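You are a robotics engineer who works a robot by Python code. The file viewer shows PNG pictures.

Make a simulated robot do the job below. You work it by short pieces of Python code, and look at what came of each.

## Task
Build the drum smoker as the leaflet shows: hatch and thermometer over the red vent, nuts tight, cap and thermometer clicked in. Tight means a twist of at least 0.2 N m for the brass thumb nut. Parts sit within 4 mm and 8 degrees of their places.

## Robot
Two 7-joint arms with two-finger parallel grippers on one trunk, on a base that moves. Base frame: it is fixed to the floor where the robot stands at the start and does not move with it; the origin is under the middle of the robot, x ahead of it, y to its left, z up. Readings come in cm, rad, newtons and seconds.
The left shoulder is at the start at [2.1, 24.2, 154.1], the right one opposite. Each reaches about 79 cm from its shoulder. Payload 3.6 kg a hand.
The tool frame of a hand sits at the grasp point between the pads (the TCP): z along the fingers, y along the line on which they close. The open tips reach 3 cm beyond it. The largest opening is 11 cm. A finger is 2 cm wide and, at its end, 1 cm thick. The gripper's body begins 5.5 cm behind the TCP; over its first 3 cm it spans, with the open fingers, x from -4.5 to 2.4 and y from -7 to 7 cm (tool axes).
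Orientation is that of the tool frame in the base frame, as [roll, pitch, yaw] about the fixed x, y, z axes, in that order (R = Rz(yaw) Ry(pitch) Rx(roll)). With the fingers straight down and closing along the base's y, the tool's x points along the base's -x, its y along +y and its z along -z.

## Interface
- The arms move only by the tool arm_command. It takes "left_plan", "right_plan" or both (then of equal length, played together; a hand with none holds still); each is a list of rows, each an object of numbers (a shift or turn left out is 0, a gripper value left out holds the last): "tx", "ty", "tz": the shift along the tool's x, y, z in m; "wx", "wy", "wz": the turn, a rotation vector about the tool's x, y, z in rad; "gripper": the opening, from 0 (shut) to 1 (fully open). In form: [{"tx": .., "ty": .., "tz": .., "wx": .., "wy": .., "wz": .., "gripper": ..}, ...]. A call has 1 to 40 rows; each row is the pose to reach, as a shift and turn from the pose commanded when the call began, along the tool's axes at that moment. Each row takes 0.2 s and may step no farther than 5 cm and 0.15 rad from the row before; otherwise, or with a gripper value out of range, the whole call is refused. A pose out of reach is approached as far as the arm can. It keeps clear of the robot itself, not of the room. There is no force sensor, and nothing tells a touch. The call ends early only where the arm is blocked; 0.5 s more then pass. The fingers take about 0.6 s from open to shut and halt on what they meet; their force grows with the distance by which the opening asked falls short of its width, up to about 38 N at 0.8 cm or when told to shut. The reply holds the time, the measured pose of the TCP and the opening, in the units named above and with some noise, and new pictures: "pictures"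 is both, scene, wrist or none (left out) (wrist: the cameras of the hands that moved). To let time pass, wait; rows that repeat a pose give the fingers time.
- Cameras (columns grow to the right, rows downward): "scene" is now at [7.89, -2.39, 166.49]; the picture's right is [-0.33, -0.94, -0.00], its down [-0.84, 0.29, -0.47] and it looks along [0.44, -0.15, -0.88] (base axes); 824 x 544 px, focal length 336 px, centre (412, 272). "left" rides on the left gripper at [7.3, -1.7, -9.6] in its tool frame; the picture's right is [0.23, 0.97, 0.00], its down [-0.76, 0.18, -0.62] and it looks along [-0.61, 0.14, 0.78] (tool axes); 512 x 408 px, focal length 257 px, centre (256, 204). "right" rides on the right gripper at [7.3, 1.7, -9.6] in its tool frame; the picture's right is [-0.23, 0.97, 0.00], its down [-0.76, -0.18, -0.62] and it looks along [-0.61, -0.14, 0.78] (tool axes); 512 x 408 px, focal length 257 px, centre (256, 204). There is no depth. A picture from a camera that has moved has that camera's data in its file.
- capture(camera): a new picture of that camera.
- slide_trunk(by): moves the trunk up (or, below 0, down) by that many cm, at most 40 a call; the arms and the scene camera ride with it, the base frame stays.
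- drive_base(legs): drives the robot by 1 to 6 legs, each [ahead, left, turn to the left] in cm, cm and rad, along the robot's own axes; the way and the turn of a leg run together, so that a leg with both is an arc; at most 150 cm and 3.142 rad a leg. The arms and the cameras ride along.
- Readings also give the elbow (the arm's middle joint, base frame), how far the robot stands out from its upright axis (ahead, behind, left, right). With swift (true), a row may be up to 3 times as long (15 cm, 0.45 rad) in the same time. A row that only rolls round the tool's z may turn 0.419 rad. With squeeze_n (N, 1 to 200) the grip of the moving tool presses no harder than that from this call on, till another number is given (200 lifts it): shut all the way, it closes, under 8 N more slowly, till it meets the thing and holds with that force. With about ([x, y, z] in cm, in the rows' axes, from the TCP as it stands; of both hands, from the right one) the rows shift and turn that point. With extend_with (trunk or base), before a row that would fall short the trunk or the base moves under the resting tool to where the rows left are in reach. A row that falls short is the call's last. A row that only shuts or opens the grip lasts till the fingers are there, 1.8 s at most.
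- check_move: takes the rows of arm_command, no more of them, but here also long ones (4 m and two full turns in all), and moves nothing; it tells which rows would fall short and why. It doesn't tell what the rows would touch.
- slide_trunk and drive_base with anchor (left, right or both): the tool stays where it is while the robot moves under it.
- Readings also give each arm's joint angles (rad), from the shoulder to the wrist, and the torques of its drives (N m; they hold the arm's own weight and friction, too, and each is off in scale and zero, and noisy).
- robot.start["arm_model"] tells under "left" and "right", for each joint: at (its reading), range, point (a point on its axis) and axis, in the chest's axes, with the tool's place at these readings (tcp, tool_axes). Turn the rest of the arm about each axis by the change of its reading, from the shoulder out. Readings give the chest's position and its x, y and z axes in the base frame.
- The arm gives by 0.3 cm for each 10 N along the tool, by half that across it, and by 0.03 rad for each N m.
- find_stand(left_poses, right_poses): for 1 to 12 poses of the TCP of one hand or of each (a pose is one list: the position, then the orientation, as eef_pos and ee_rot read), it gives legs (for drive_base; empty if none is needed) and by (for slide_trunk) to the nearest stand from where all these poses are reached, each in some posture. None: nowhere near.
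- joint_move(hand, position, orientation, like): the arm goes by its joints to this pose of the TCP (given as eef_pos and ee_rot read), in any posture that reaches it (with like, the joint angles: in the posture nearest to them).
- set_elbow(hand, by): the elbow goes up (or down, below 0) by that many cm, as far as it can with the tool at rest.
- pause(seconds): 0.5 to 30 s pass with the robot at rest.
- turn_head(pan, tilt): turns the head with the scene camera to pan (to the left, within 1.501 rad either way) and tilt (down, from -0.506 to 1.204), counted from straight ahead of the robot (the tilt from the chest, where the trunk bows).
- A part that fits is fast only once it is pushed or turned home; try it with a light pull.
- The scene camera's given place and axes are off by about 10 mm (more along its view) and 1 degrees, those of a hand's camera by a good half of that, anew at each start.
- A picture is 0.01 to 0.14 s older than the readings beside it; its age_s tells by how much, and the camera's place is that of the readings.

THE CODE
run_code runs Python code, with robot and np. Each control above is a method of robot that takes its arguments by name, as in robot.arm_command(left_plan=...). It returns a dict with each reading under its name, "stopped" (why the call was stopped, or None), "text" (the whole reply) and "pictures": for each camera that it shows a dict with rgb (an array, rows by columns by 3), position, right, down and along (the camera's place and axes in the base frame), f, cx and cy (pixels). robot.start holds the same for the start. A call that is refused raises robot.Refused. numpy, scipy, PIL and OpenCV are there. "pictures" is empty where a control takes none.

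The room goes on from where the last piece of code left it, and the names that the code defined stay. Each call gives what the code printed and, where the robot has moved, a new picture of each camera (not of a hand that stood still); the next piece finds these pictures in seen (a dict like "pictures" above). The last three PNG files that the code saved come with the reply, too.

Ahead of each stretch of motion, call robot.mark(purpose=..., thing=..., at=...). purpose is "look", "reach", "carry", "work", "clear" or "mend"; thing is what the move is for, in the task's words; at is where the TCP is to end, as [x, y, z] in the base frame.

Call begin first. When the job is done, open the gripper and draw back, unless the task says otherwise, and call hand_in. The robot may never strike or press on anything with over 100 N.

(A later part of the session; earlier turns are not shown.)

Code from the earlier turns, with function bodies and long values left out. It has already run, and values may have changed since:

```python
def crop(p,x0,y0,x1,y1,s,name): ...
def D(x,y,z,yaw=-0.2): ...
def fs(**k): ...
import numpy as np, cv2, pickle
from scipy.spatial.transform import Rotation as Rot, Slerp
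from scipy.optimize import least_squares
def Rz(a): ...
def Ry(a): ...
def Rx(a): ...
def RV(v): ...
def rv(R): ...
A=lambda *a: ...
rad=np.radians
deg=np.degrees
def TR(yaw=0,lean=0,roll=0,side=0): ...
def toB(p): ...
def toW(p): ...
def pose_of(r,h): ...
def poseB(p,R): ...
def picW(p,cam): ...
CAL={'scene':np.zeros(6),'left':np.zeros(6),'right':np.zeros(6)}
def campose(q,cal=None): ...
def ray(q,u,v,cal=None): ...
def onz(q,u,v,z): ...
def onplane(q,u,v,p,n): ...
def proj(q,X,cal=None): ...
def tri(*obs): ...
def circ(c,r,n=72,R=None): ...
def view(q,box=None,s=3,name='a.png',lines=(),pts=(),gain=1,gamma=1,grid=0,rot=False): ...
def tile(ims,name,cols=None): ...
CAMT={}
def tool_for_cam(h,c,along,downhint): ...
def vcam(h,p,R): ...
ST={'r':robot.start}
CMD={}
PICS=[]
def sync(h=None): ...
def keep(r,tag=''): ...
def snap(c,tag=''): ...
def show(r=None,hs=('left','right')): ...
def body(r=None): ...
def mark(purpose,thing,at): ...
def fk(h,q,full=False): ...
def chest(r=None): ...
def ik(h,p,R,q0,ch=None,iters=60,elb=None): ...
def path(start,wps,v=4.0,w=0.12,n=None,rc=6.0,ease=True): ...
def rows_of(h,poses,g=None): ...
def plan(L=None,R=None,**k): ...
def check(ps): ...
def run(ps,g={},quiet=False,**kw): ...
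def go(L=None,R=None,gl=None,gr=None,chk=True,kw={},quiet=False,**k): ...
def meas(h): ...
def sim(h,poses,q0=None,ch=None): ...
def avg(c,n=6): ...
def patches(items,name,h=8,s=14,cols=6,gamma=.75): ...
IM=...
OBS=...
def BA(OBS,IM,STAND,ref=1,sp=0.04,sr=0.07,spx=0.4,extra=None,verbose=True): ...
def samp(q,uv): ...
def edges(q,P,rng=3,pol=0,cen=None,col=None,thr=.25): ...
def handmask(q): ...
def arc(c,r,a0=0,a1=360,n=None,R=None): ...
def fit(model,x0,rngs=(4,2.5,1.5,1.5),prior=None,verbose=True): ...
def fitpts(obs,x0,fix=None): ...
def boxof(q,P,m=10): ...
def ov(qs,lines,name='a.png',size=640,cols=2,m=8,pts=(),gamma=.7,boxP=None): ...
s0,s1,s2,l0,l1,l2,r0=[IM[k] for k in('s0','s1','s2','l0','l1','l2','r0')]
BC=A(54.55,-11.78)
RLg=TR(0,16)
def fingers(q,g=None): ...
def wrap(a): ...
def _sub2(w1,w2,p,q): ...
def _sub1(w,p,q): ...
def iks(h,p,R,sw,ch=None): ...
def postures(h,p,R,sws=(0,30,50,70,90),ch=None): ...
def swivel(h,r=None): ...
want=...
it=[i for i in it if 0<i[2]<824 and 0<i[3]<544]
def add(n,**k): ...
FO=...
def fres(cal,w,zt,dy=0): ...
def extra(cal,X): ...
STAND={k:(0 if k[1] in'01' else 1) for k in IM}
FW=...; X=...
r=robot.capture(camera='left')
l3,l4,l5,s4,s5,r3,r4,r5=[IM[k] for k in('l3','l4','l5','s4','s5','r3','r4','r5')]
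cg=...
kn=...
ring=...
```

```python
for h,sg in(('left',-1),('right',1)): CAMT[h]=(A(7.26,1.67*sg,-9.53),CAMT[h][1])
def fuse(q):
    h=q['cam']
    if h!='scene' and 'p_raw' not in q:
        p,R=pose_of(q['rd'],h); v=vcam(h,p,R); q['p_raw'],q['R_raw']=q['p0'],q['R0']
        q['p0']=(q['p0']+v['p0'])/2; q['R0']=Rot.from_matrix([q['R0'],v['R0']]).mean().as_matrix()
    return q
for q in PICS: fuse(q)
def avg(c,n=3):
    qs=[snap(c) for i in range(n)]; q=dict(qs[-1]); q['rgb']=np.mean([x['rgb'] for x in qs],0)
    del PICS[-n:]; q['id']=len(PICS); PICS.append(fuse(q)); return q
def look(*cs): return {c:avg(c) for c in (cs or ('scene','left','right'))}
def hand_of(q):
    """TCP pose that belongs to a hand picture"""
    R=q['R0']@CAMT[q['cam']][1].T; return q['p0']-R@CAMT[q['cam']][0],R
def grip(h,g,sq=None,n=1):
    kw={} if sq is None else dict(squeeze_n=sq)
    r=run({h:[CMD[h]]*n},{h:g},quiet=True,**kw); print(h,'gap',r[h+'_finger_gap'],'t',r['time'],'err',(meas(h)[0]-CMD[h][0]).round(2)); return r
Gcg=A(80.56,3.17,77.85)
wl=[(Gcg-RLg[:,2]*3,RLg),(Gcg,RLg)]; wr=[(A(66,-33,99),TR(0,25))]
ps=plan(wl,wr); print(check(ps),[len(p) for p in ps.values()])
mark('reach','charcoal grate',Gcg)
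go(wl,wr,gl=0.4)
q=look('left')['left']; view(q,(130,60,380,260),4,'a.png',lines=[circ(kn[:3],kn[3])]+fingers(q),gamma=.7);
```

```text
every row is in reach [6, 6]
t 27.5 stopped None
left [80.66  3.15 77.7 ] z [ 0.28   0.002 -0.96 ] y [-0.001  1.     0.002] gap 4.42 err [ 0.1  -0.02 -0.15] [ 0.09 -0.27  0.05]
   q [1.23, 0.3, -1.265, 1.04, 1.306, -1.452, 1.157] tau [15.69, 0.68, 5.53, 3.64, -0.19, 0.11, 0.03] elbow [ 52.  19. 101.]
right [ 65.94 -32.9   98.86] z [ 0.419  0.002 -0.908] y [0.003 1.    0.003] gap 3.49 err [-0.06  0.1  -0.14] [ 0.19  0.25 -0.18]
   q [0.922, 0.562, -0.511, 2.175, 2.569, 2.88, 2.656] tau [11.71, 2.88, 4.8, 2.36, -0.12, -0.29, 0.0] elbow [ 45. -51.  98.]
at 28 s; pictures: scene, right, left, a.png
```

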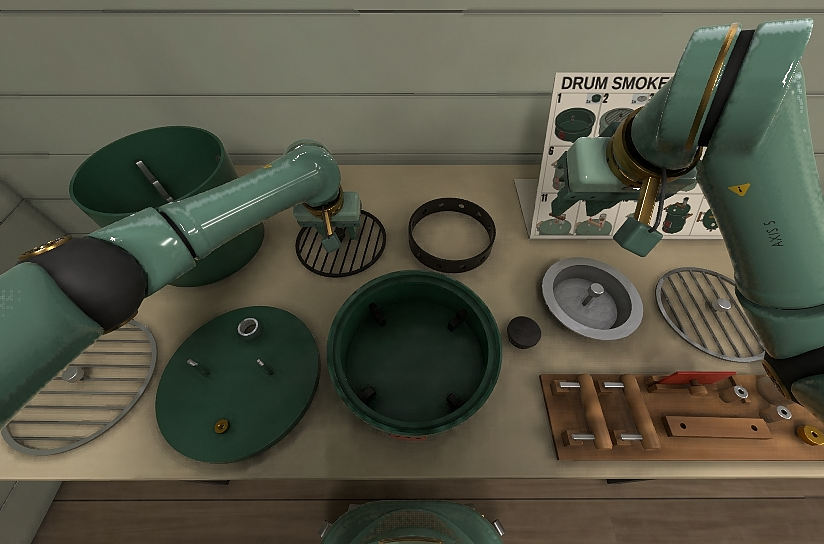

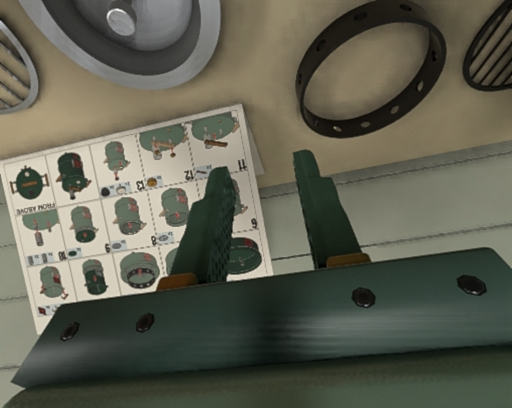

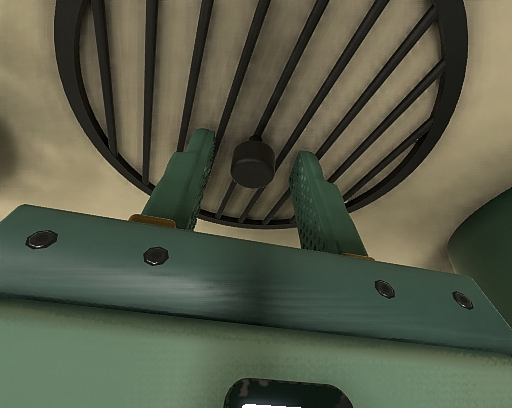

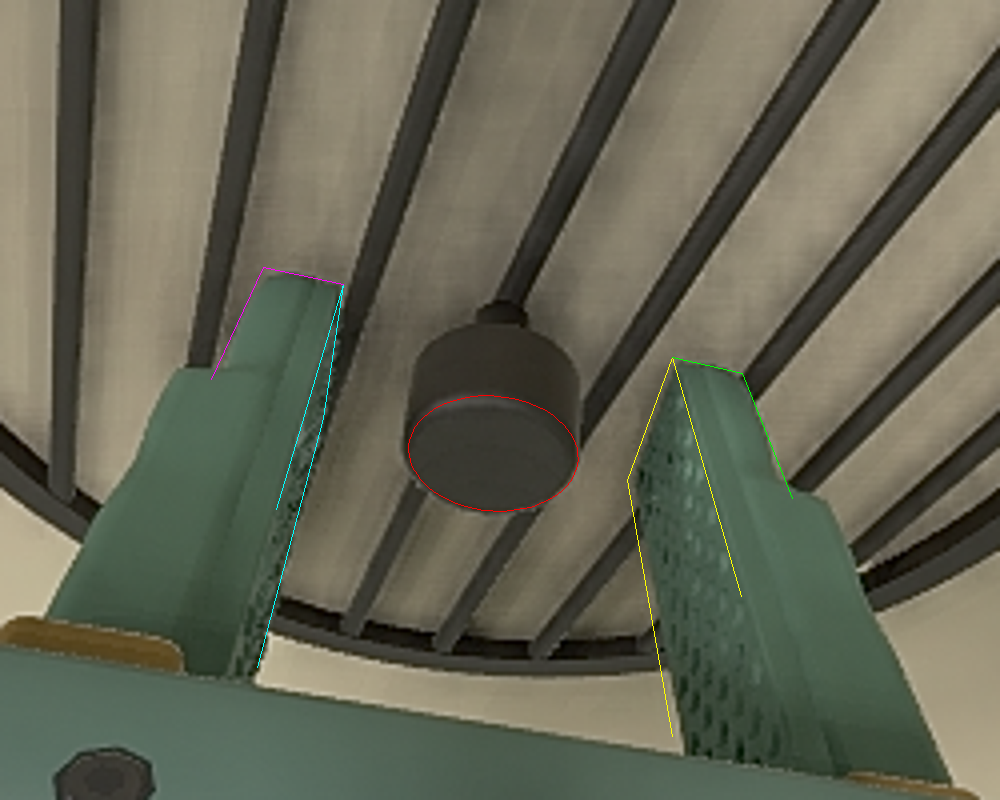

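```python
grip('left',0)
qg=look('left')['left']
pg,Rg=hand_of(qg)
xg=fit(lambda x:[(qg,arc(x[:3],9.45),dict(pol=1,cen=x[:3]))],cg[:3],rngs=(5,3,2,1.5))
OFF=Rg.T@(xg-pg); print(pg,OFF)
Rp=TR(-3,16); 
pf=A(*BC,xg[2]+3.9)-Rp@OFF; print(pf)
mark('carry','charcoal grate',pf)
wl=[(A(79,2.5,91),RLg),(A(pf[0]+1,pf[1]+.5,91.5),Rp),(pf+A(0,0,3.2),Rp)]
go(wl,rc=5)
Q=look('left','scene'); ql=Q['left']; qs=Q['scene']
p,R=hand_of(ql); c=p+R@OFF; print(c)
ov([ql,qs],[circ(c,9.45),circ([*BC,83.3],12.15),circ([*BC,82.3],10.6)],'a.png',size=760)
```

```text
left gap 2.1 t 29.0 err [ 0.04 -0.01 -0.19]
[80.906  3.249 74.126] sd [0.008 0.005 0.005] | [(45, 0.05)]
[80.608  3.171 77.714] [0.713 0.078 3.529]
[ 54.259 -11.843  81.615]
t 32.1 stopped None
left [ 54.39 -11.87  84.76] z [ 0.273 -0.012 -0.962] y [0.05  0.999 0.002] gap 2.1 err [ 0.13 -0.02 -0.05] [0.09 0.12 0.13]
   q [1.347, 0.227, -1.641, 2.033, 1.56, -2.035, 2.424] tau [11.73, -1.29, 7.81, 3.78, -0.49, -0.2, -0.06] elbow [ 54.  17. 104.]
[ 54.647 -11.811  81.247]
at 32 s; pictures: scene, left, a.png
```

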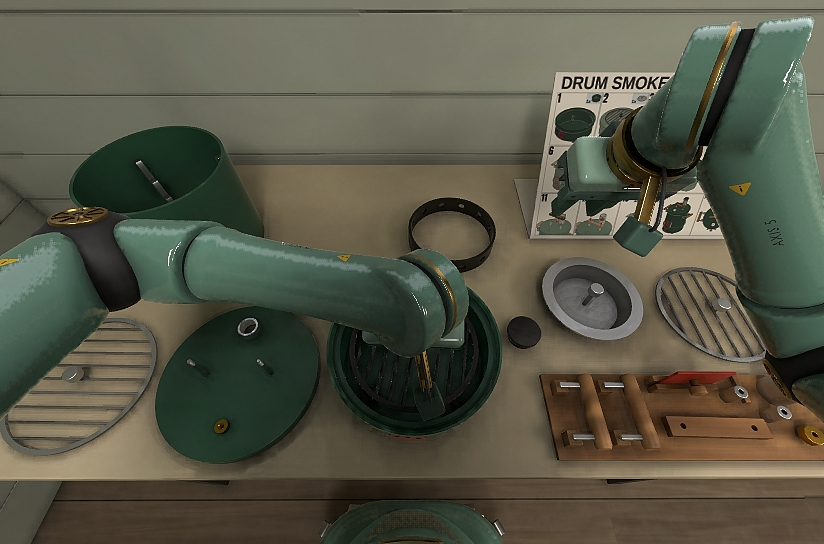

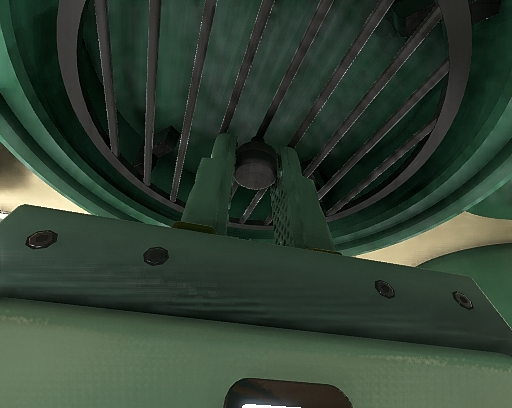

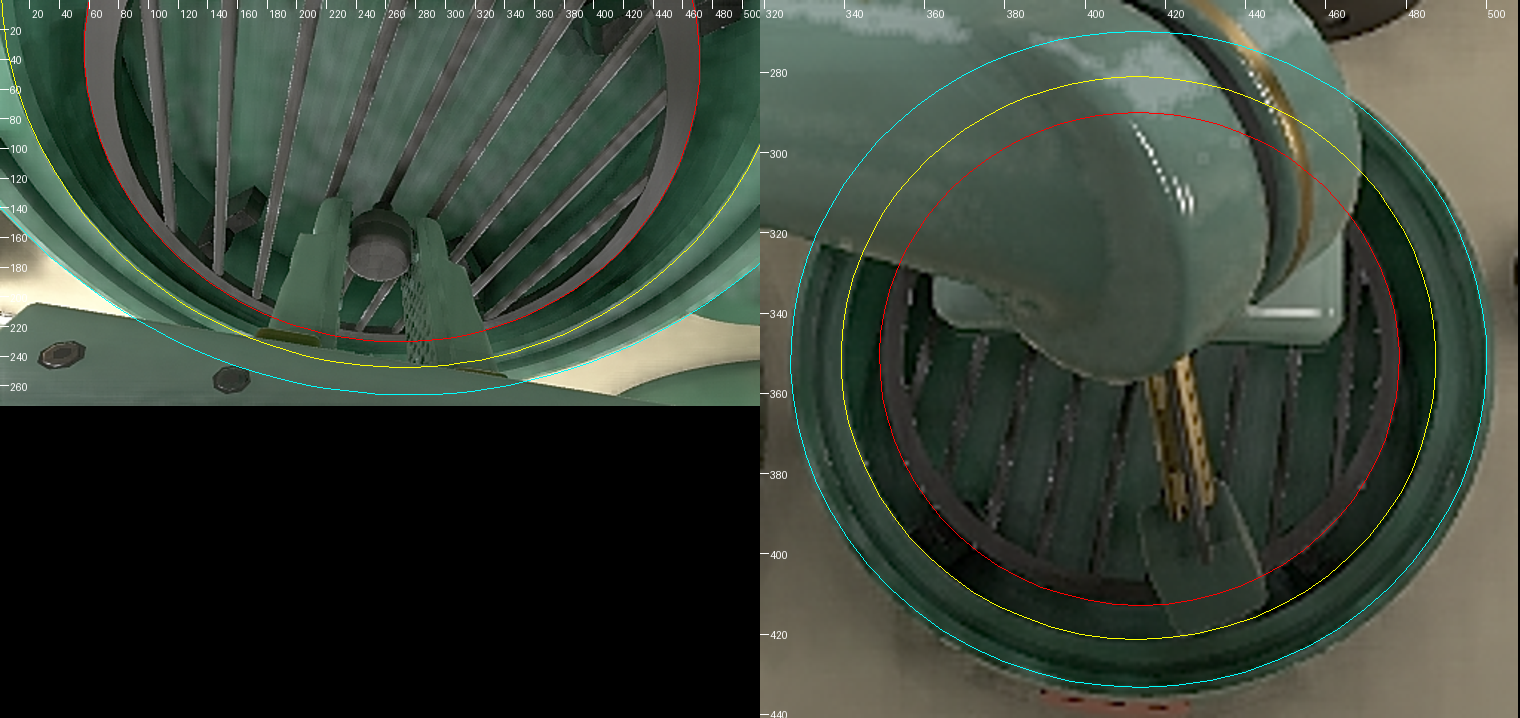

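```python
def mb(x):
    c=x[:3]; c2=[*x[:2],x[4]]
    o=[(s1,arc(c,x[3],-75,95),dict(pol=1,cen=c)),(s2,arc(c,x[3],-105,105),dict(pol=1,cen=c)),(s5,arc(c,x[3],-110,110),dict(pol=1,cen=c)),(l0,arc(c,x[3],-100,65),dict(pol=1,cen=c)),(l2,arc(c,x[3],-175,-10),dict(pol=1,cen=c)),(ql,arc(c,x[3],-55,55),dict(pol=1,cen=c))]
    o+=[(q,arc(c2,x[5],a,b),dict(pol=1,cen=c2,rng=2)) for q,a,b in((s1,-80,80),(s2,-80,80),(s5,-80,80),(l0,-120,30),(ql,-70,70))]
    return o
bowl=fit(mb,[54.45,-11.85,83.3,12.2,82.2,10.55],rngs=(3,2,1.5,1.5))
BC=bowl[:2]
ov([ql,s5,l0,l2],[circ(bowl[:3],bowl[3]),circ([*BC,bowl[4]],bowl[5]),circ([*BC,77.6],9.5)],'a.png',size=760,gamma=.55)
print('step top',tri((s1,407.7,197.5),(s2,379.5,317),(l0,151.5,181)),tri((s1,472,196),(s2,452,323),(l0,68.5,143.5)))
print('arm top',tri((s1,415,208),(s2,387.3,329.5),(l0,149,164)),tri((s1,463.5,207),(s2,442.5,333)))
```

```text
[ 54.491 -11.876  83.216  12.275  82.155  10.627] sd [0.012 0.008 0.024 0.016 0.018 0.014] | [(33, 0.22), (51, 0.12), (54, 0.18), (18, 0.2), (26, 0.18), (2, 0.46), (40, 0.27), (39, 0.1), (40, 0.16), (17, 0.33), (13, 0.3)]
step top (array([62.237, -5.028, 79.54 ]), [array([-0.3,  0. ]), array([0.2, 0.2]), array([-0.2,  0.1])]) (array([ 60.86 , -19.734,  79.487]), [array([-0. ,  0.4]), array([0.1, 0.2]), array([-0.2,  0.8])])
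arm top (array([60.317, -6.559, 77.622]), [array([0. , 0.9]), array([0.1, 0.4]), array([-0.4,  1.3])]) (array([ 59.729, -17.865,  77.349]), [array([0.1, 0. ]), array([-0.1, -0. ])])
at 32 s; pictures: a.png
```

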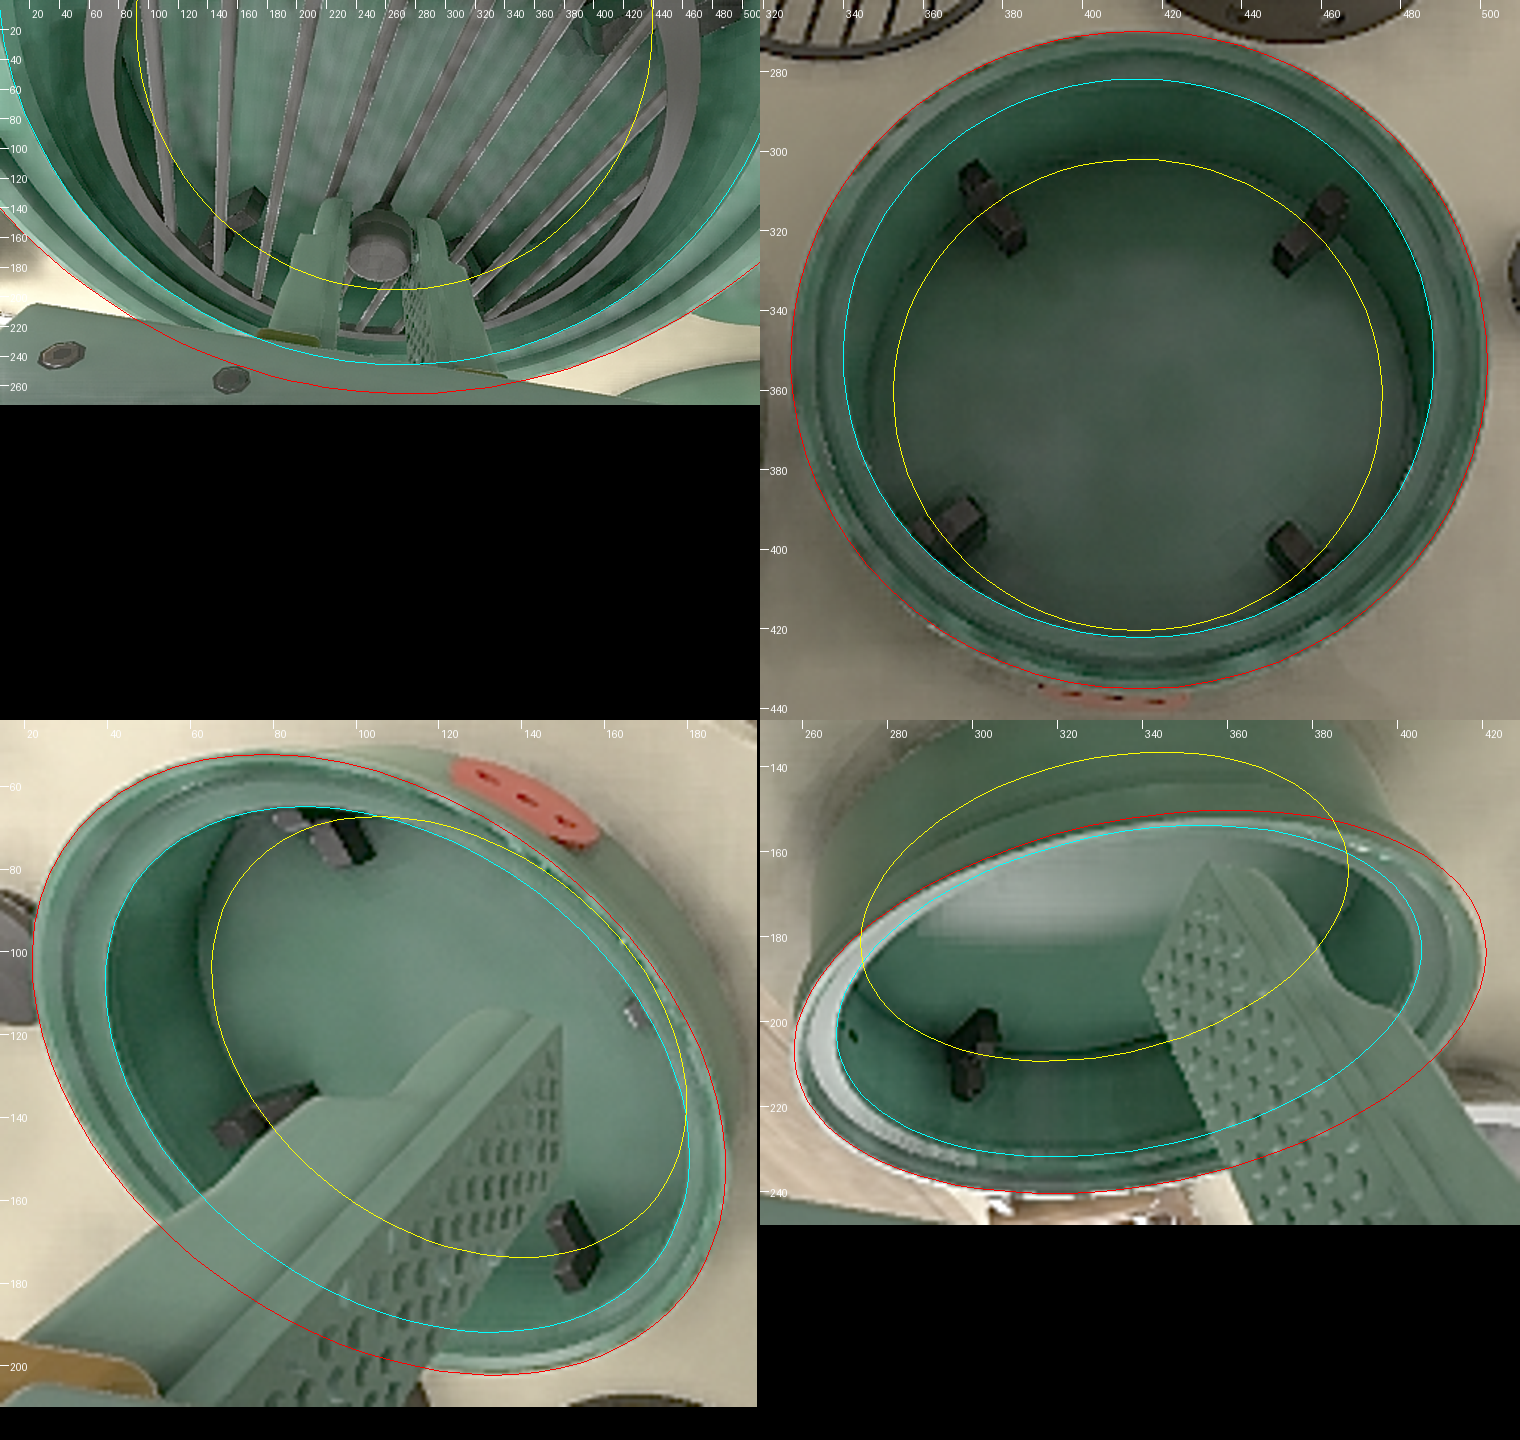

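```python
def force(h,r=None,r0=None):
    """tool force change (N, W frame) on the hand between two readings, from joint torques"""
    r=r or ST['r']; c,Rc=chest(r); P,Rt,pts,ax=fk(h,r[h+'_joint angles'],True)
    J=np.vstack([np.cross(ax,P-pts).T/100,ax.T]); dt=np.array(r[h+'_joint torques'])-np.array(r0[h+'_joint torques'])
    w=1/A(.5,.5,.3,.3,.08,.08,.05)
    F=np.linalg.lstsq(np.vstack([J.T*w[:,None],np.diag([0,0,0,2,2,2])]),np.r_[-dt*w,np.zeros(6)],rcond=None)[0]
    return (Rc@F[:3]).round(1),(Rc@F[3:]).round(2)
ra=ST['r']
p0,R_=CMD['left']; tgt=p0+A(-0.14,-0.05,-3.45)
go([(p0+A(-.14,-.05,-1),R_),(tgt,R_)],v=1.0)
print(force('left',r0=ra))
Q=look('left','scene'); ql=Q['left']
p,R=hand_of(ql); c=p+R@OFF; print(c)
ov([ql,Q['scene']],[circ(c,9.45),circ(bowl[:3],bowl[3]),circ([*BC,bowl[4]],bowl[5])],'a.png',size=760,gamma=.55)
```

```text
t 33.4 stopped None
left [ 54.24 -11.84  81.91] z [ 0.277 -0.011 -0.961] y [0.05  0.999 0.002] gap 2.1 err [0.12 0.05 0.55] [ 0.14 -0.11  0.14]
   q [1.276, 0.227, -1.669, 1.984, 1.445, -1.981, 2.37] tau [8.12, -1.29, 4.18, 2.26, 0.13, 0.52, -0.01] elbow [ 52.  17. 101.]
(array([ 0.5,  3.4, 13.6]), array([-0.18,  0.1 , -0.1 ]))
[ 54.597 -11.851  78.214]
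at 33 s; pictures: scene, left, a.png
```

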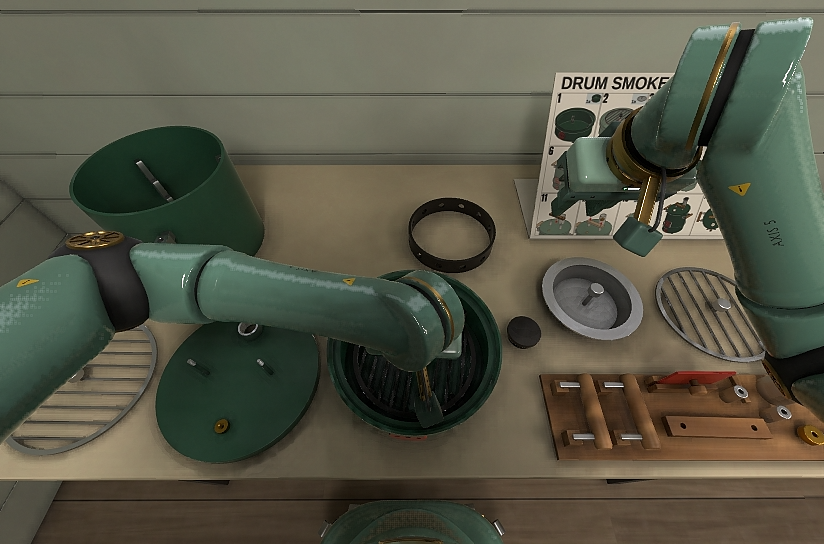

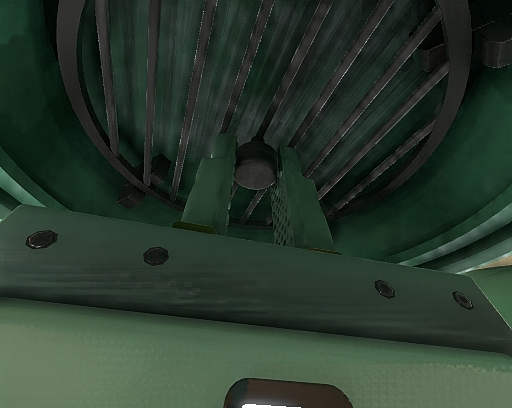

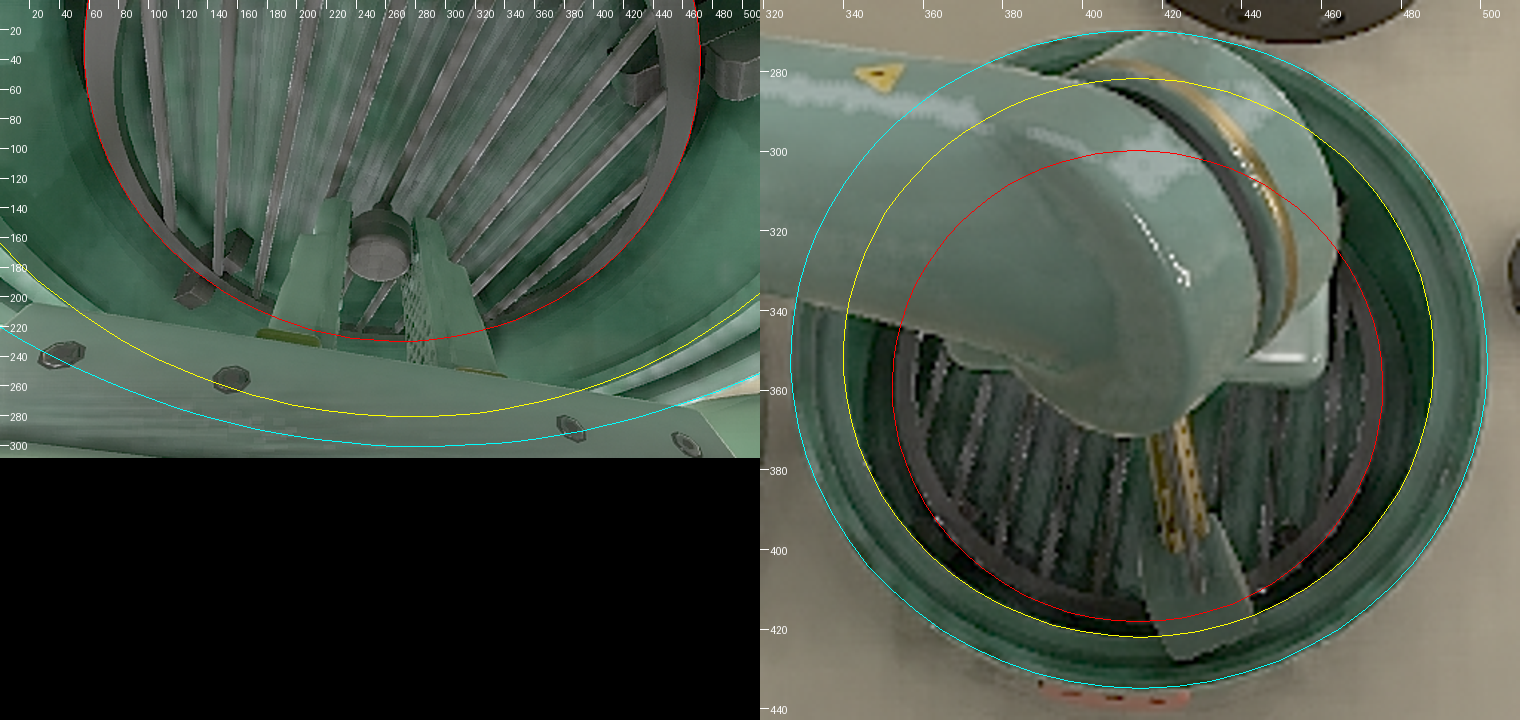

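```python
drum=fit(lambda x:[(q,arc(x[:3],x[3],a,b),dict(pol=1,cen=x[:3])) for q,a,b in((s0,-60,100),(s1,-60,100),(s2,-60,40),(s4,-55,110))]+[(q,arc([*x[:2],x[4]],x[3],a,b),dict(pol=1,cen=[*x[:2],x[4]])) for q,a,b in((s0,130,215),(s1,130,280),(s2,190,280),(s4,140,215),(s5,170,280),(l4,215,265))],[81.3,31.35,92.7,11.5,73.8],rngs=(3,2,1.5,1.5))
view(s4,(60,115,270,295),5.5,'a.png',lines=[circ(drum[:3],drum[3]),circ([*drum[:2],drum[4]],drum[3])],grid=10,gamma=.65)
view(s1,(180,135,280,205),11,'b.png',grid=10,gamma=.65);
```

```text
[81.039 31.266 92.83  11.492 73.742] sd [0.041 0.03  0.032 0.019 0.06 ] | [(40, 0.07), (40, 0.09), (25, 0.11), (41, 0.08), (19, 0.1), (37, 0.18), (22, 0.06), (17, 0.11), (27, 0.07), (7, 0.89)]
at 33 s; pictures: a.png, b.png
```

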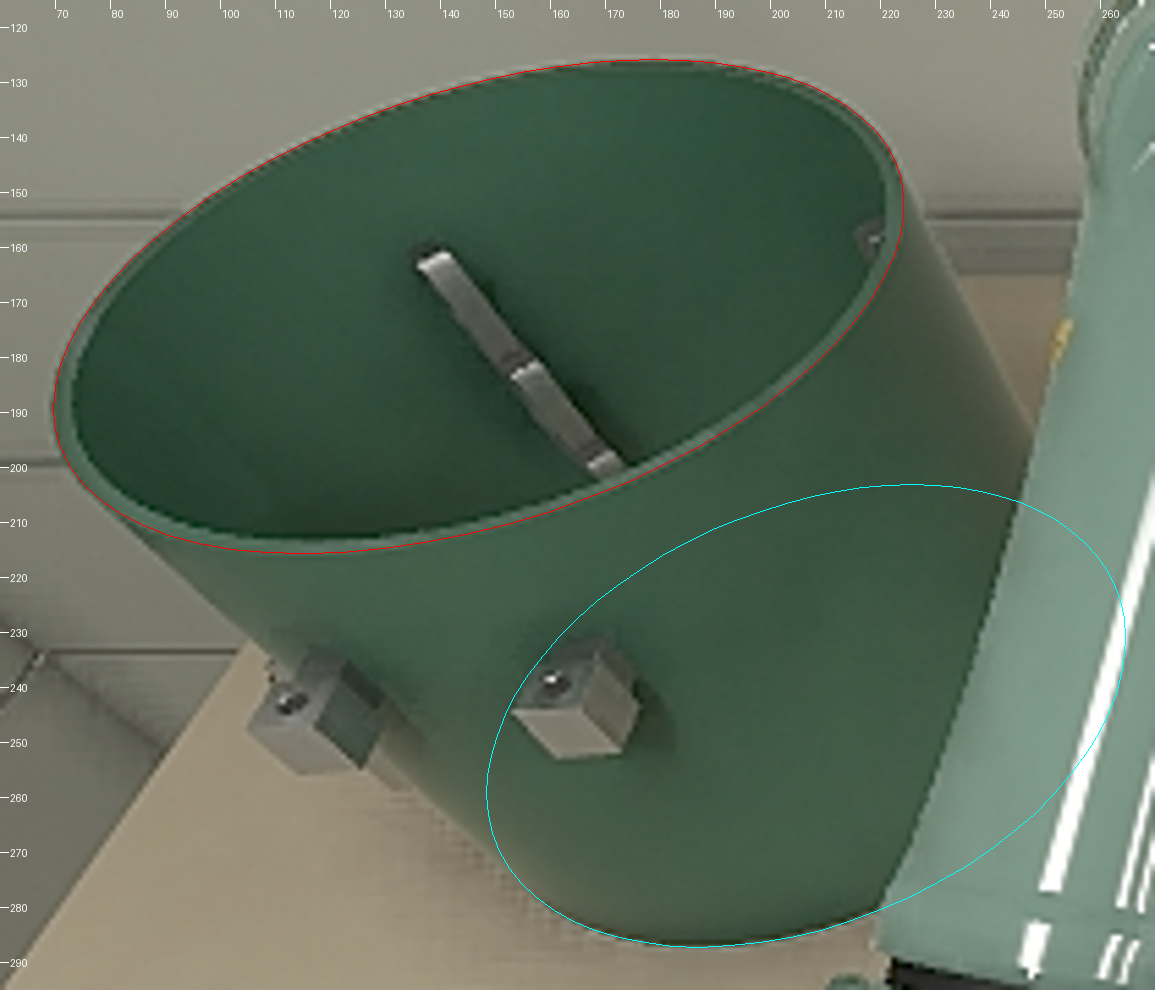

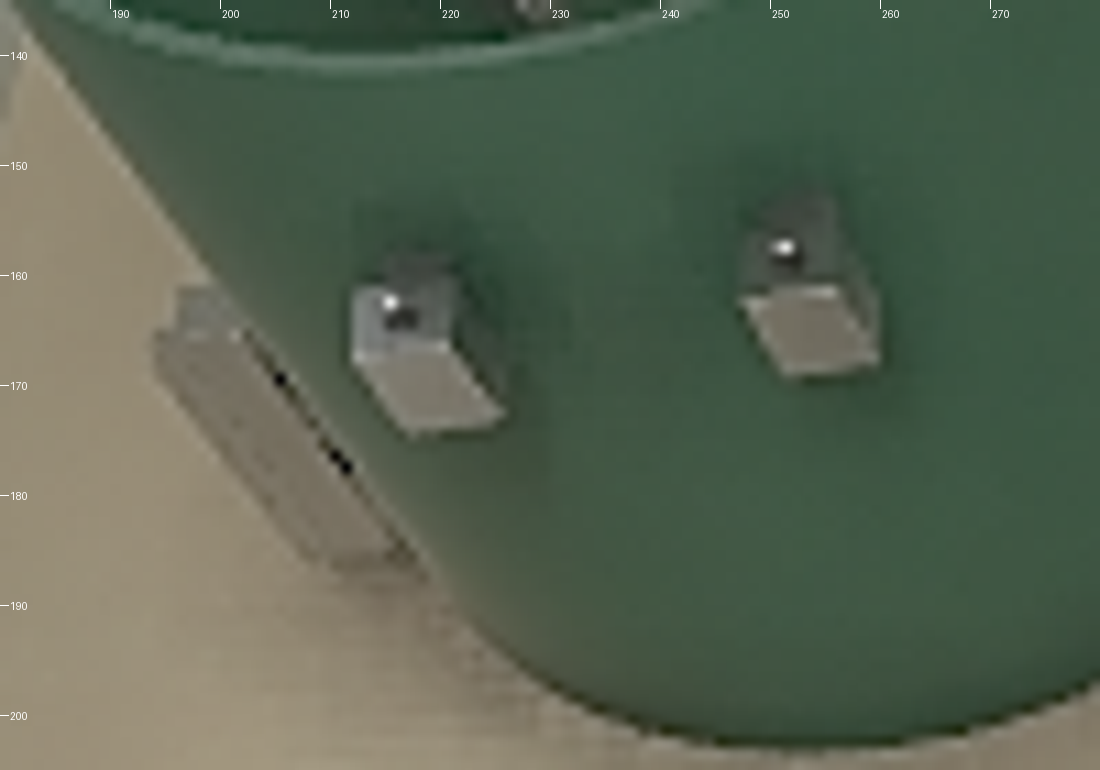

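```python
k1,e1=tri((s4,112.7,242.8),(s1,216,163.2),(s0,262.3,222.6));k2,e2=tri((s4,160.5,239.2),(s1,251.4,158),(s0,287.5,219));print(k1,e1,k2,e2)
m=(k1+k2)/2-drum[:3]; print(np.linalg.norm(m[:2]),deg(np.arctan2(m[1],m[0])),deg(np.arctan2(*(k1-k2)[1::-1])))
print('bracket',tri((s4,139,162.3),(s1,205.5,103.3),(s2,187.5,198.5),(s0,251,173.5)), tri((s4,155.5,182.3),(s1,218.6,120.5),(s2,199.3,214.5),(s0,259.3,184.3)),tri((s4,169.3,199),(s1,229.3,135),(s0,266.5,193.5)))
ch25=(A(19.4,-11.4,128.9),Ry(0.072)); ch10=(A(17.6,-11.4,143.9),Ry(0.02))
for nm,ch in(('now',None),('-25',ch25)):
    print(nm,'hover');postures('left',A(69,31,98),TR(-90,0),(50,70,90),ch)
    print(nm,'grasp');postures('left',A(69.8,31,91),TR(-90,0),(50,70,90),ch)
    print(nm,'over bowl');postures('left',A(53.7,-23.1,104),TR(-4,0),(50,70,90,110),ch)
```

```text
[68.165 33.82  88.786] [array([ 0.3, -1.5]), array([-0.2, -0.3]), array([0.1, 1. ])] [68.814 26.89  88.715] [array([ 0.3, -0.9]), array([-0.7,  0. ]), array([0.5, 0.5])]
12.582296651102496 -175.84808634839052 95.34735173022882
bracket (array([87.288, 38.796, 88.867]), [array([-0.2, -0.3]), array([0.4, 0.5]), array([-0.2, -0.1]), array([-0. , -0.1])]) (array([86.268, 37.716, 85.013]), [array([-0.2, -0. ]), array([-0. ,  0.3]), array([ 0. , -0.5]), array([0.1, 0.2])]) (array([85.632, 36.88 , 81.364]), [array([ 0.2, -0.1]), array([-0.1, -0.1]), array([0. , 0.2])])
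now hover
  sw 50 [ 1.12  0.88 -0.49  1.49  2.39 -2.87  0.  ] margin -0.01 elbow [ 43.  36. 105.]
  sw 50 [ 1.12  0.88 -0.49  1.49  2.93  2.87  0.54] margin -0.06 elbow [ 43.  36. 105.]
  sw 70 [ 1.33  1.03 -0.92  1.5   2.19 -2.32 -0.35] margin 0.54 elbow [ 42.  38. 110.]
  sw 70 [ 1.33  1.03 -0.92  1.5  -2.67  2.32  1.08] margin 0.19 elbow [ 42.  38. 110.]
  sw 90 [ 1.67  1.08 -1.48  1.48  2.17 -1.95 -0.54] margin 0.69 elbow [ 41.  39. 116.]
  sw 90 [ 1.67  1.08 -1.48  1.48 -2.24  1.95  1.33] margin 0.62 elbow [ 41.  39. 116.]
now grasp
  sw 50 [ 0.99  0.83 -0.47  1.43  1.97 -2.5  -0.38] margin 0.36 elbow [ 42.  34. 101.]
  sw 50 [ 0.99  0.83 -0.47  1.43 -3.14  2.5   0.8 ] margin -0.28 elbow [ 42.  34. 101.]
  sw 70 [ 1.16  0.98 -0.87  1.44  1.97 -2.13 -0.51] margin 0.73 elbow [ 42.  37. 107.]
  sw 70 [ 1.16  0.98 -0.87  1.44 -2.65  2.13  1.16] margin 0.21 elbow [ 42.  37. 107.]
  sw 90 [ 1.47  1.04 -1.39  1.43  2.   -1.8  -0.64] margin 0.86 elbow [ 42.  39. 113.]
  sw 90 [ 1.47  1.04 -1.39  1.43 -2.26  1.8   1.38] margin 0.60 elbow [ 42.  39. 113.]
now over bowl
  sw 70 [ 1.6  -0.22 -1.23  1.56  2.41 -2.52  2.64] margin 0.19 elbow [ 55.   4. 113.]
  sw 70 [ 1.6  -0.22 -1.23  1.56 -2.73  2.52 -2.5 ] margin 0.13 elbow [ 55.   4. 113.]
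  sw 90 [ 1.81 -0.17 -1.45  1.55  2.34 -2.08  2.35] margin 0.24 elbow [ 55.   6. 120.]
  sw 90 [ 1.81 -0.17 -1.45  1.55 -2.21  2.08 -2.2 ] margin 0.24 elbow [ 55.   6. 120.]
  sw 110 [ 2.03 -0.16 -1.67  1.53  2.39 -1.73  2.12] margin 0.24 elbow [ 53.   6. 126.]
  sw 110 [ 2.03 -0.16 -1.67  1.53 -1.82  1.73 -2.08] margin 0.24 elbow [ 53.   6. 126.]
-25 hover
  sw 50 [ 0.88  0.74 -0.53  1.23  1.68 -2.2  -0.67] margin 0.66 elbow [ 40.  32. 113.]
  sw 50 [ 0.88  0.74 -0.53  1.23 -3.02  2.2   0.92] margin -0.16 elbow [ 40.  32. 113.]
  sw 70 [ 1.02  0.86 -0.9   1.23  1.78 -1.94 -0.71] margin 0.92 elbow [ 40.  35. 118.]
  sw 70 [ 1.02  0.86 -0.9   1.23 -2.62  1.94  1.17] margin 0.24 elbow [ 40.  35. 118.]
  sw 90 [ 1.24  0.92 -1.35  1.22  1.89 -1.67 -0.78] margin 0.98 elbow [ 41.  36. 123.]
  sw 90 [ 1.24  0.92 -1.35  1.22 -2.27  1.67  1.36] margin 0.59 elbow [ 41.  36. 123.]
-25 grasp
  sw 50 [ 0.84  0.66 -0.56  1.03  1.46 -1.93 -0.9 ] margin 0.93 elbow [ 41.  30. 112.]
  sw 50 [ 0.84  0.66 -0.56  1.03 -2.93  1.93  0.99] margin -0.07 elbow [ 41.  30. 112.]
  sw 70 [ 0.96  0.76 -0.92  1.03  1.62 -1.74 -0.89] margin 1.00 elbow [ 41.  33. 115.]
  sw 70 [ 0.96  0.76 -0.92  1.03 -2.59  1.74  1.19] margin 0.27 elbow [ 41.  33. 115.]
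  sw 90 [ 1.12  0.81 -1.31  1.02  1.77 -1.52 -0.92] margin 0.99 elbow [ 42.  34. 119.]
  sw 90 [ 1.12  0.81 -1.31  1.02 -2.26  1.52  1.33] margin 0.61 elbow [ 42.  34. 119.]
-25 over bowl
  sw 50 [ 1.08 -0.22 -1.19  1.45  1.91 -2.51  2.36] margin 0.18 elbow [ 48.   4. 114.]
  sw 50 [ 1.08 -0.22 -1.19  1.45  3.06  2.51 -2.77] margin -0.20 elbow [ 48.   4. 114.]
  sw 70 [ 1.27 -0.17 -1.42  1.44  1.92 -2.14  2.22] margin 0.23 elbow [ 50.   5. 120.]
  sw 70 [ 1.27 -0.17 -1.42  1.44 -2.7   2.14 -2.4 ] margin 0.16 elbow [ 50.   5. 120.]
  sw 90 [ 1.48 -0.16 -1.65  1.43  1.98 -1.8   2.1 ] margin 0.24 elbow [ 52.   6. 126.]
  sw 90 [ 1.48 -0.16 -1.65  1.43 -2.29  1.8  -2.17] margin 0.24 elbow [ 52.   6. 126.]
  sw 110 [ 1.68 -0.2  -1.89  1.41  2.09 -1.49  1.95] margin 0.20 elbow [ 51.   4. 132.]
  sw 110 [ 1.68 -0.2  -1.89  1.41 -1.91  1.49 -2.05] margin 0.20 elbow [ 51.   4. 132.]
at 33 s; pictures: none, as the robot has not moved
```

```python
def release(h,g,d=(0,0,0),n=2):
    p,R=CMD[h]; return run({h:[(p+np.asarray(d,float),R)]*n},{h:g},quiet=True)
DY=5.0
Rd=TR(-90+DY,0); rim=A(*drum[:2],drum[2])+Rz(rad(180+DY))@A(11.25,0,0)
mark('clear','charcoal grate',CMD['left'][0]+A(0,0,10))
release('left',0.38,(0,0,.5))
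p0,R_=CMD['left']
mark('reach','drum',rim+A(0,0,5.5))
go([(p0+A(0,0,11),R_),(A(64,18,99),TR(-55,6)),(rim+A(-.3,0,5.5),Rd)],gl=[None,None,None,0.36],w=0.135)
QL=look('left','scene')
pr=A(70,-29.5,95); Rr=TR(-2,18)
sol=[s for s in iks('right',pr,Rr,80) if s[0][5]<0 and abs(s[0][1])<1.5][0]; print(sol)
qa=np.array(ST['r']['right_joint angles']); c,Rc=chest()
for t in np.linspace(0,1,9):
    P,Rt=fk('right',qa+(sol[0]-qa)*t); print((c+Rc@P).round(0),(Rc@Rt)[:,2].round(2))
```

```text
t 38.1 stopped None
left [69.42 30.42 98.39] z [ 0.003 -0.001 -1.   ] y [0.996 0.089 0.003] gap 3.91 err [-0.12  0.14  0.06] [-0.04 -0.15  0.11]
   q [1.307, 0.995, -0.857, 1.494, 2.211, -2.402, -0.202] tau [12.03, 4.51, 7.51, 2.55, -0.07, 0.05, -0.04] elbow [ 43.  38. 109.]
(array([ 1.516,  0.55 , -1.361,  1.721,  1.711, -1.899,  1.773]), np.float64(0.7922446885622434), array([ 49.643, -54.201, 110.277]))
[ 66. -33.  99.] [ 0.42  0.   -0.91]
[ 75. -36. 106.] [ 0.81 -0.25 -0.53]
[ 79. -34. 116.] [ 0.97 -0.24  0.02]
[ 78. -27. 124.] [0.88 0.08 0.48]
[ 74. -16. 126.] [0.6  0.54 0.59]
[ 69.  -8. 120.] [0.3  0.91 0.29]
[ 67.  -7. 109.] [ 0.13  0.95 -0.27]
[ 69. -13.  98.] [ 0.15  0.6  -0.78]
[ 73. -25.  95.] [ 0.31 -0.01 -0.95]
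at 38 s; pictures: scene, left
```

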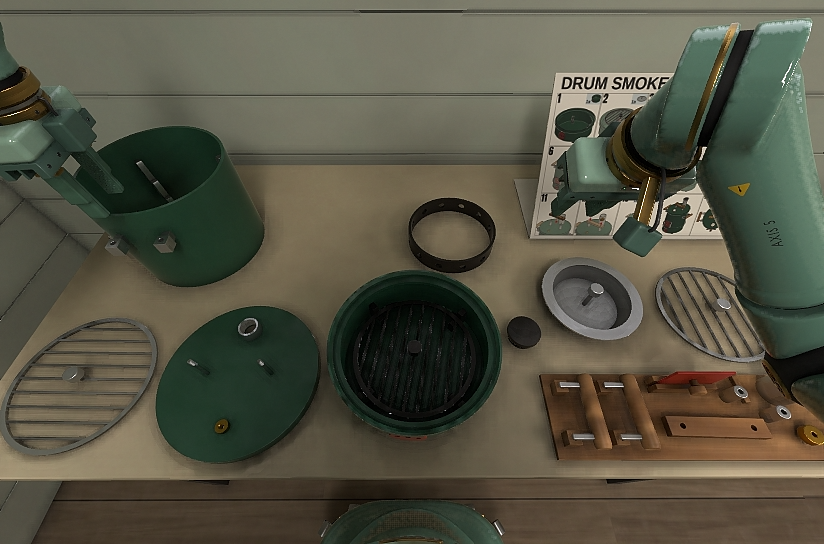

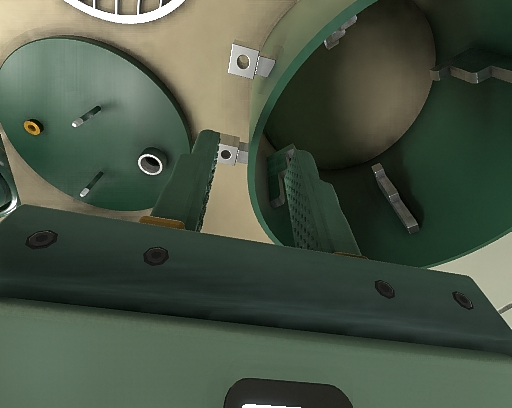

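```python
qlike,ep,er,el=ik('right',pr,Rr,sol[0]); print(qlike,ep,er,el)
mark('reach','charcoal ring',pr)
pb=poseB(pr,Rr)
try:
    r=robot.joint_move(hand='right',position=pb[:3],orientation=pb[3:],like=[float(a) for a in qlike]); ST['r']=r; CMD['right']=(pr,Rr); show(r,['right']); print(r['text'])
except robot.Refused as e: print('refused',e)
```

```text
[ 1.502  0.733 -1.344  1.902  1.741 -1.901  1.773] 1.2352762995010295e-05 2.997882527411061e-07 [ 49.626 -54.189 110.159]
t 44.2 stopped None
right [ 70.05 -29.35  95.03] z [ 0.307 -0.006 -0.952] y [0.033 0.999 0.004] gap 3.49 err [0.05 0.15 0.03] [0.25 0.11 0.1 ]
   q [1.515, 0.731, -1.361, 1.897, 1.745, -1.883, 1.768] tau [13.95, 1.43, 7.78, 1.24, -0.15, -0.14, -0.03] elbow [ 50. -54. 111.]
time: 44.2
left_eef_pos: [74.55, 14.31, 98.3]
left_ee_rot: [3.137, -0.001, 1.438]
left_finger_gap: 3.91
left_joint angles: [1.304, 0.995, -0.855, 1.497, 2.206, -2.398, -0.201]
left_joint torques: [12.69, 4.57, 7.13, 2.18, -0.01, -0.01, 0.01]
left_elbow: [49.83, 27.57, 109.09]
right_eef_pos: [61.87, -44.05, 95.03]
right_ee_rot: [3.137, 0.312, 2.885]
right_finger_gap: 3.49
right_joint angles: [1.515, 0.731, -1.361, 1.897, 1.745, -1.883, 1.768]
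right_joint torques: [13.95, 1.43, 7.78, 1.24, -0.15, -0.14, -0.03]
right_elbow: [36.46, -63.52, 110.54]
trunk travel left (down, up): [-27.2, 49.1]
robot x, y, heading: [14.12, -14.7, -0.221]
stands out: [58.7, 32.3, 56.4, 49.6]
chest position: [19.95, -16.19, 115.91]
chest axes: [[0.9614, -0.2135, -0.1736], [0.2168, 0.9762, -0.0001], [0.1695, -0.0375, 0.9848]]
head pan, tilt: [-0.002, 0.949]
at 44 s; pictures: scene, right
```

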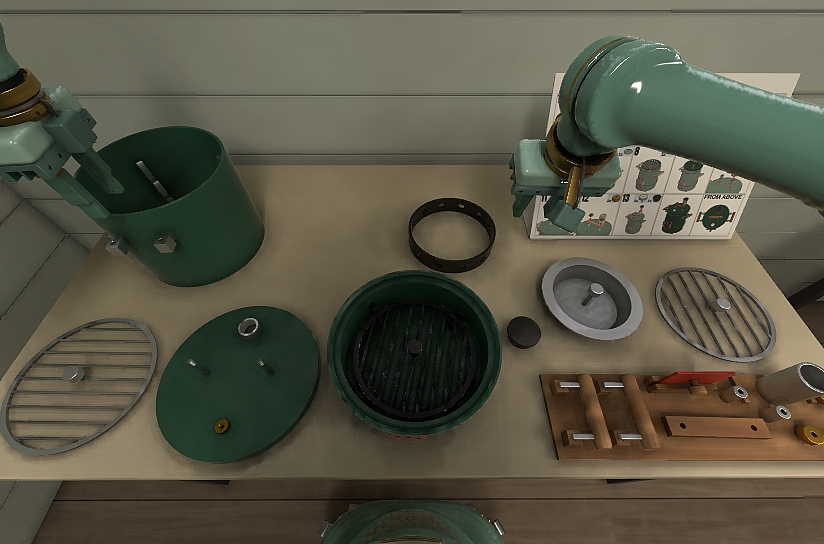

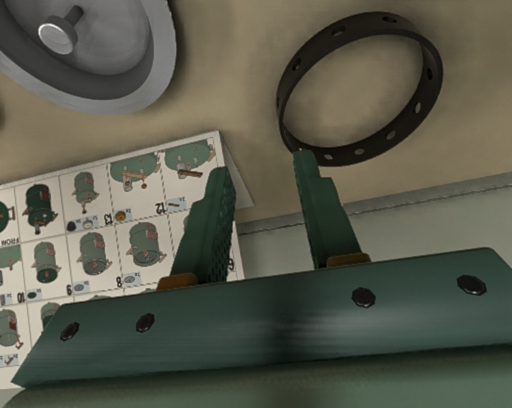

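```python
pc=A(*ring[:2],76.3)-8.575*Rr[:,1]; Gr=pc-1.85*Rr[:,2]; print(Gr)
mark('reach','charcoal ring',Gr)
go(R=[(Gr-Rr[:,2]*6,Rr),(Gr,Rr)],gr=0.24)
q=look('right')['right']; view(q,(130,0,512,260),3,'a.png',lines=[circ(ring[:3],ring[3]),circ(ring[:3],ring[5]),circ([*ring[:2],73.8],ring[5])]+fingers(q),gamma=.7);
def mring(q,x): 
    c=x[:3]; b=[*x[:2],x[2]-3.57]
    return [(q,arc(c,8.79,-75,75),dict(pol=1,cen=c)),(q,arc(b,8.36,-70,75),dict(pol=-1,cen=b)),(q,arc(c,8.36,190,262),dict(pol=-1,cen=c)),(q,arc(b,8.79,200,255),dict(pol=1,cen=b))]
xr=fit(lambda x:mring(q,x),ring[:3]); p,R=hand_of(q); print(R.T@(xr-p))
```

```text
[ 80.623 -28.247  78.059]
t 46.0 stopped None
right [ 80.55 -28.1   78.03] z [ 0.308 -0.008 -0.951] y [0.034 0.999 0.002] gap 2.66 err [-0.07  0.14 -0.03] [0.14 0.06 0.06]
   q [1.253, 0.386, -1.339, 1.121, 1.316, -1.398, 1.215] tau [16.02, 1.13, 6.13, 2.83, -0.2, 0.11, -0.01] elbow [ 52. -45. 102.]
[ 81.378 -19.664  77.507] sd [0.017 0.009 0.01 ] | [(16, 0.08), (17, 0.05), (14, 0.1), (8, 0.92)]
[-0.36   8.494  0.689]
at 46 s; pictures: scene, right, a.png
```

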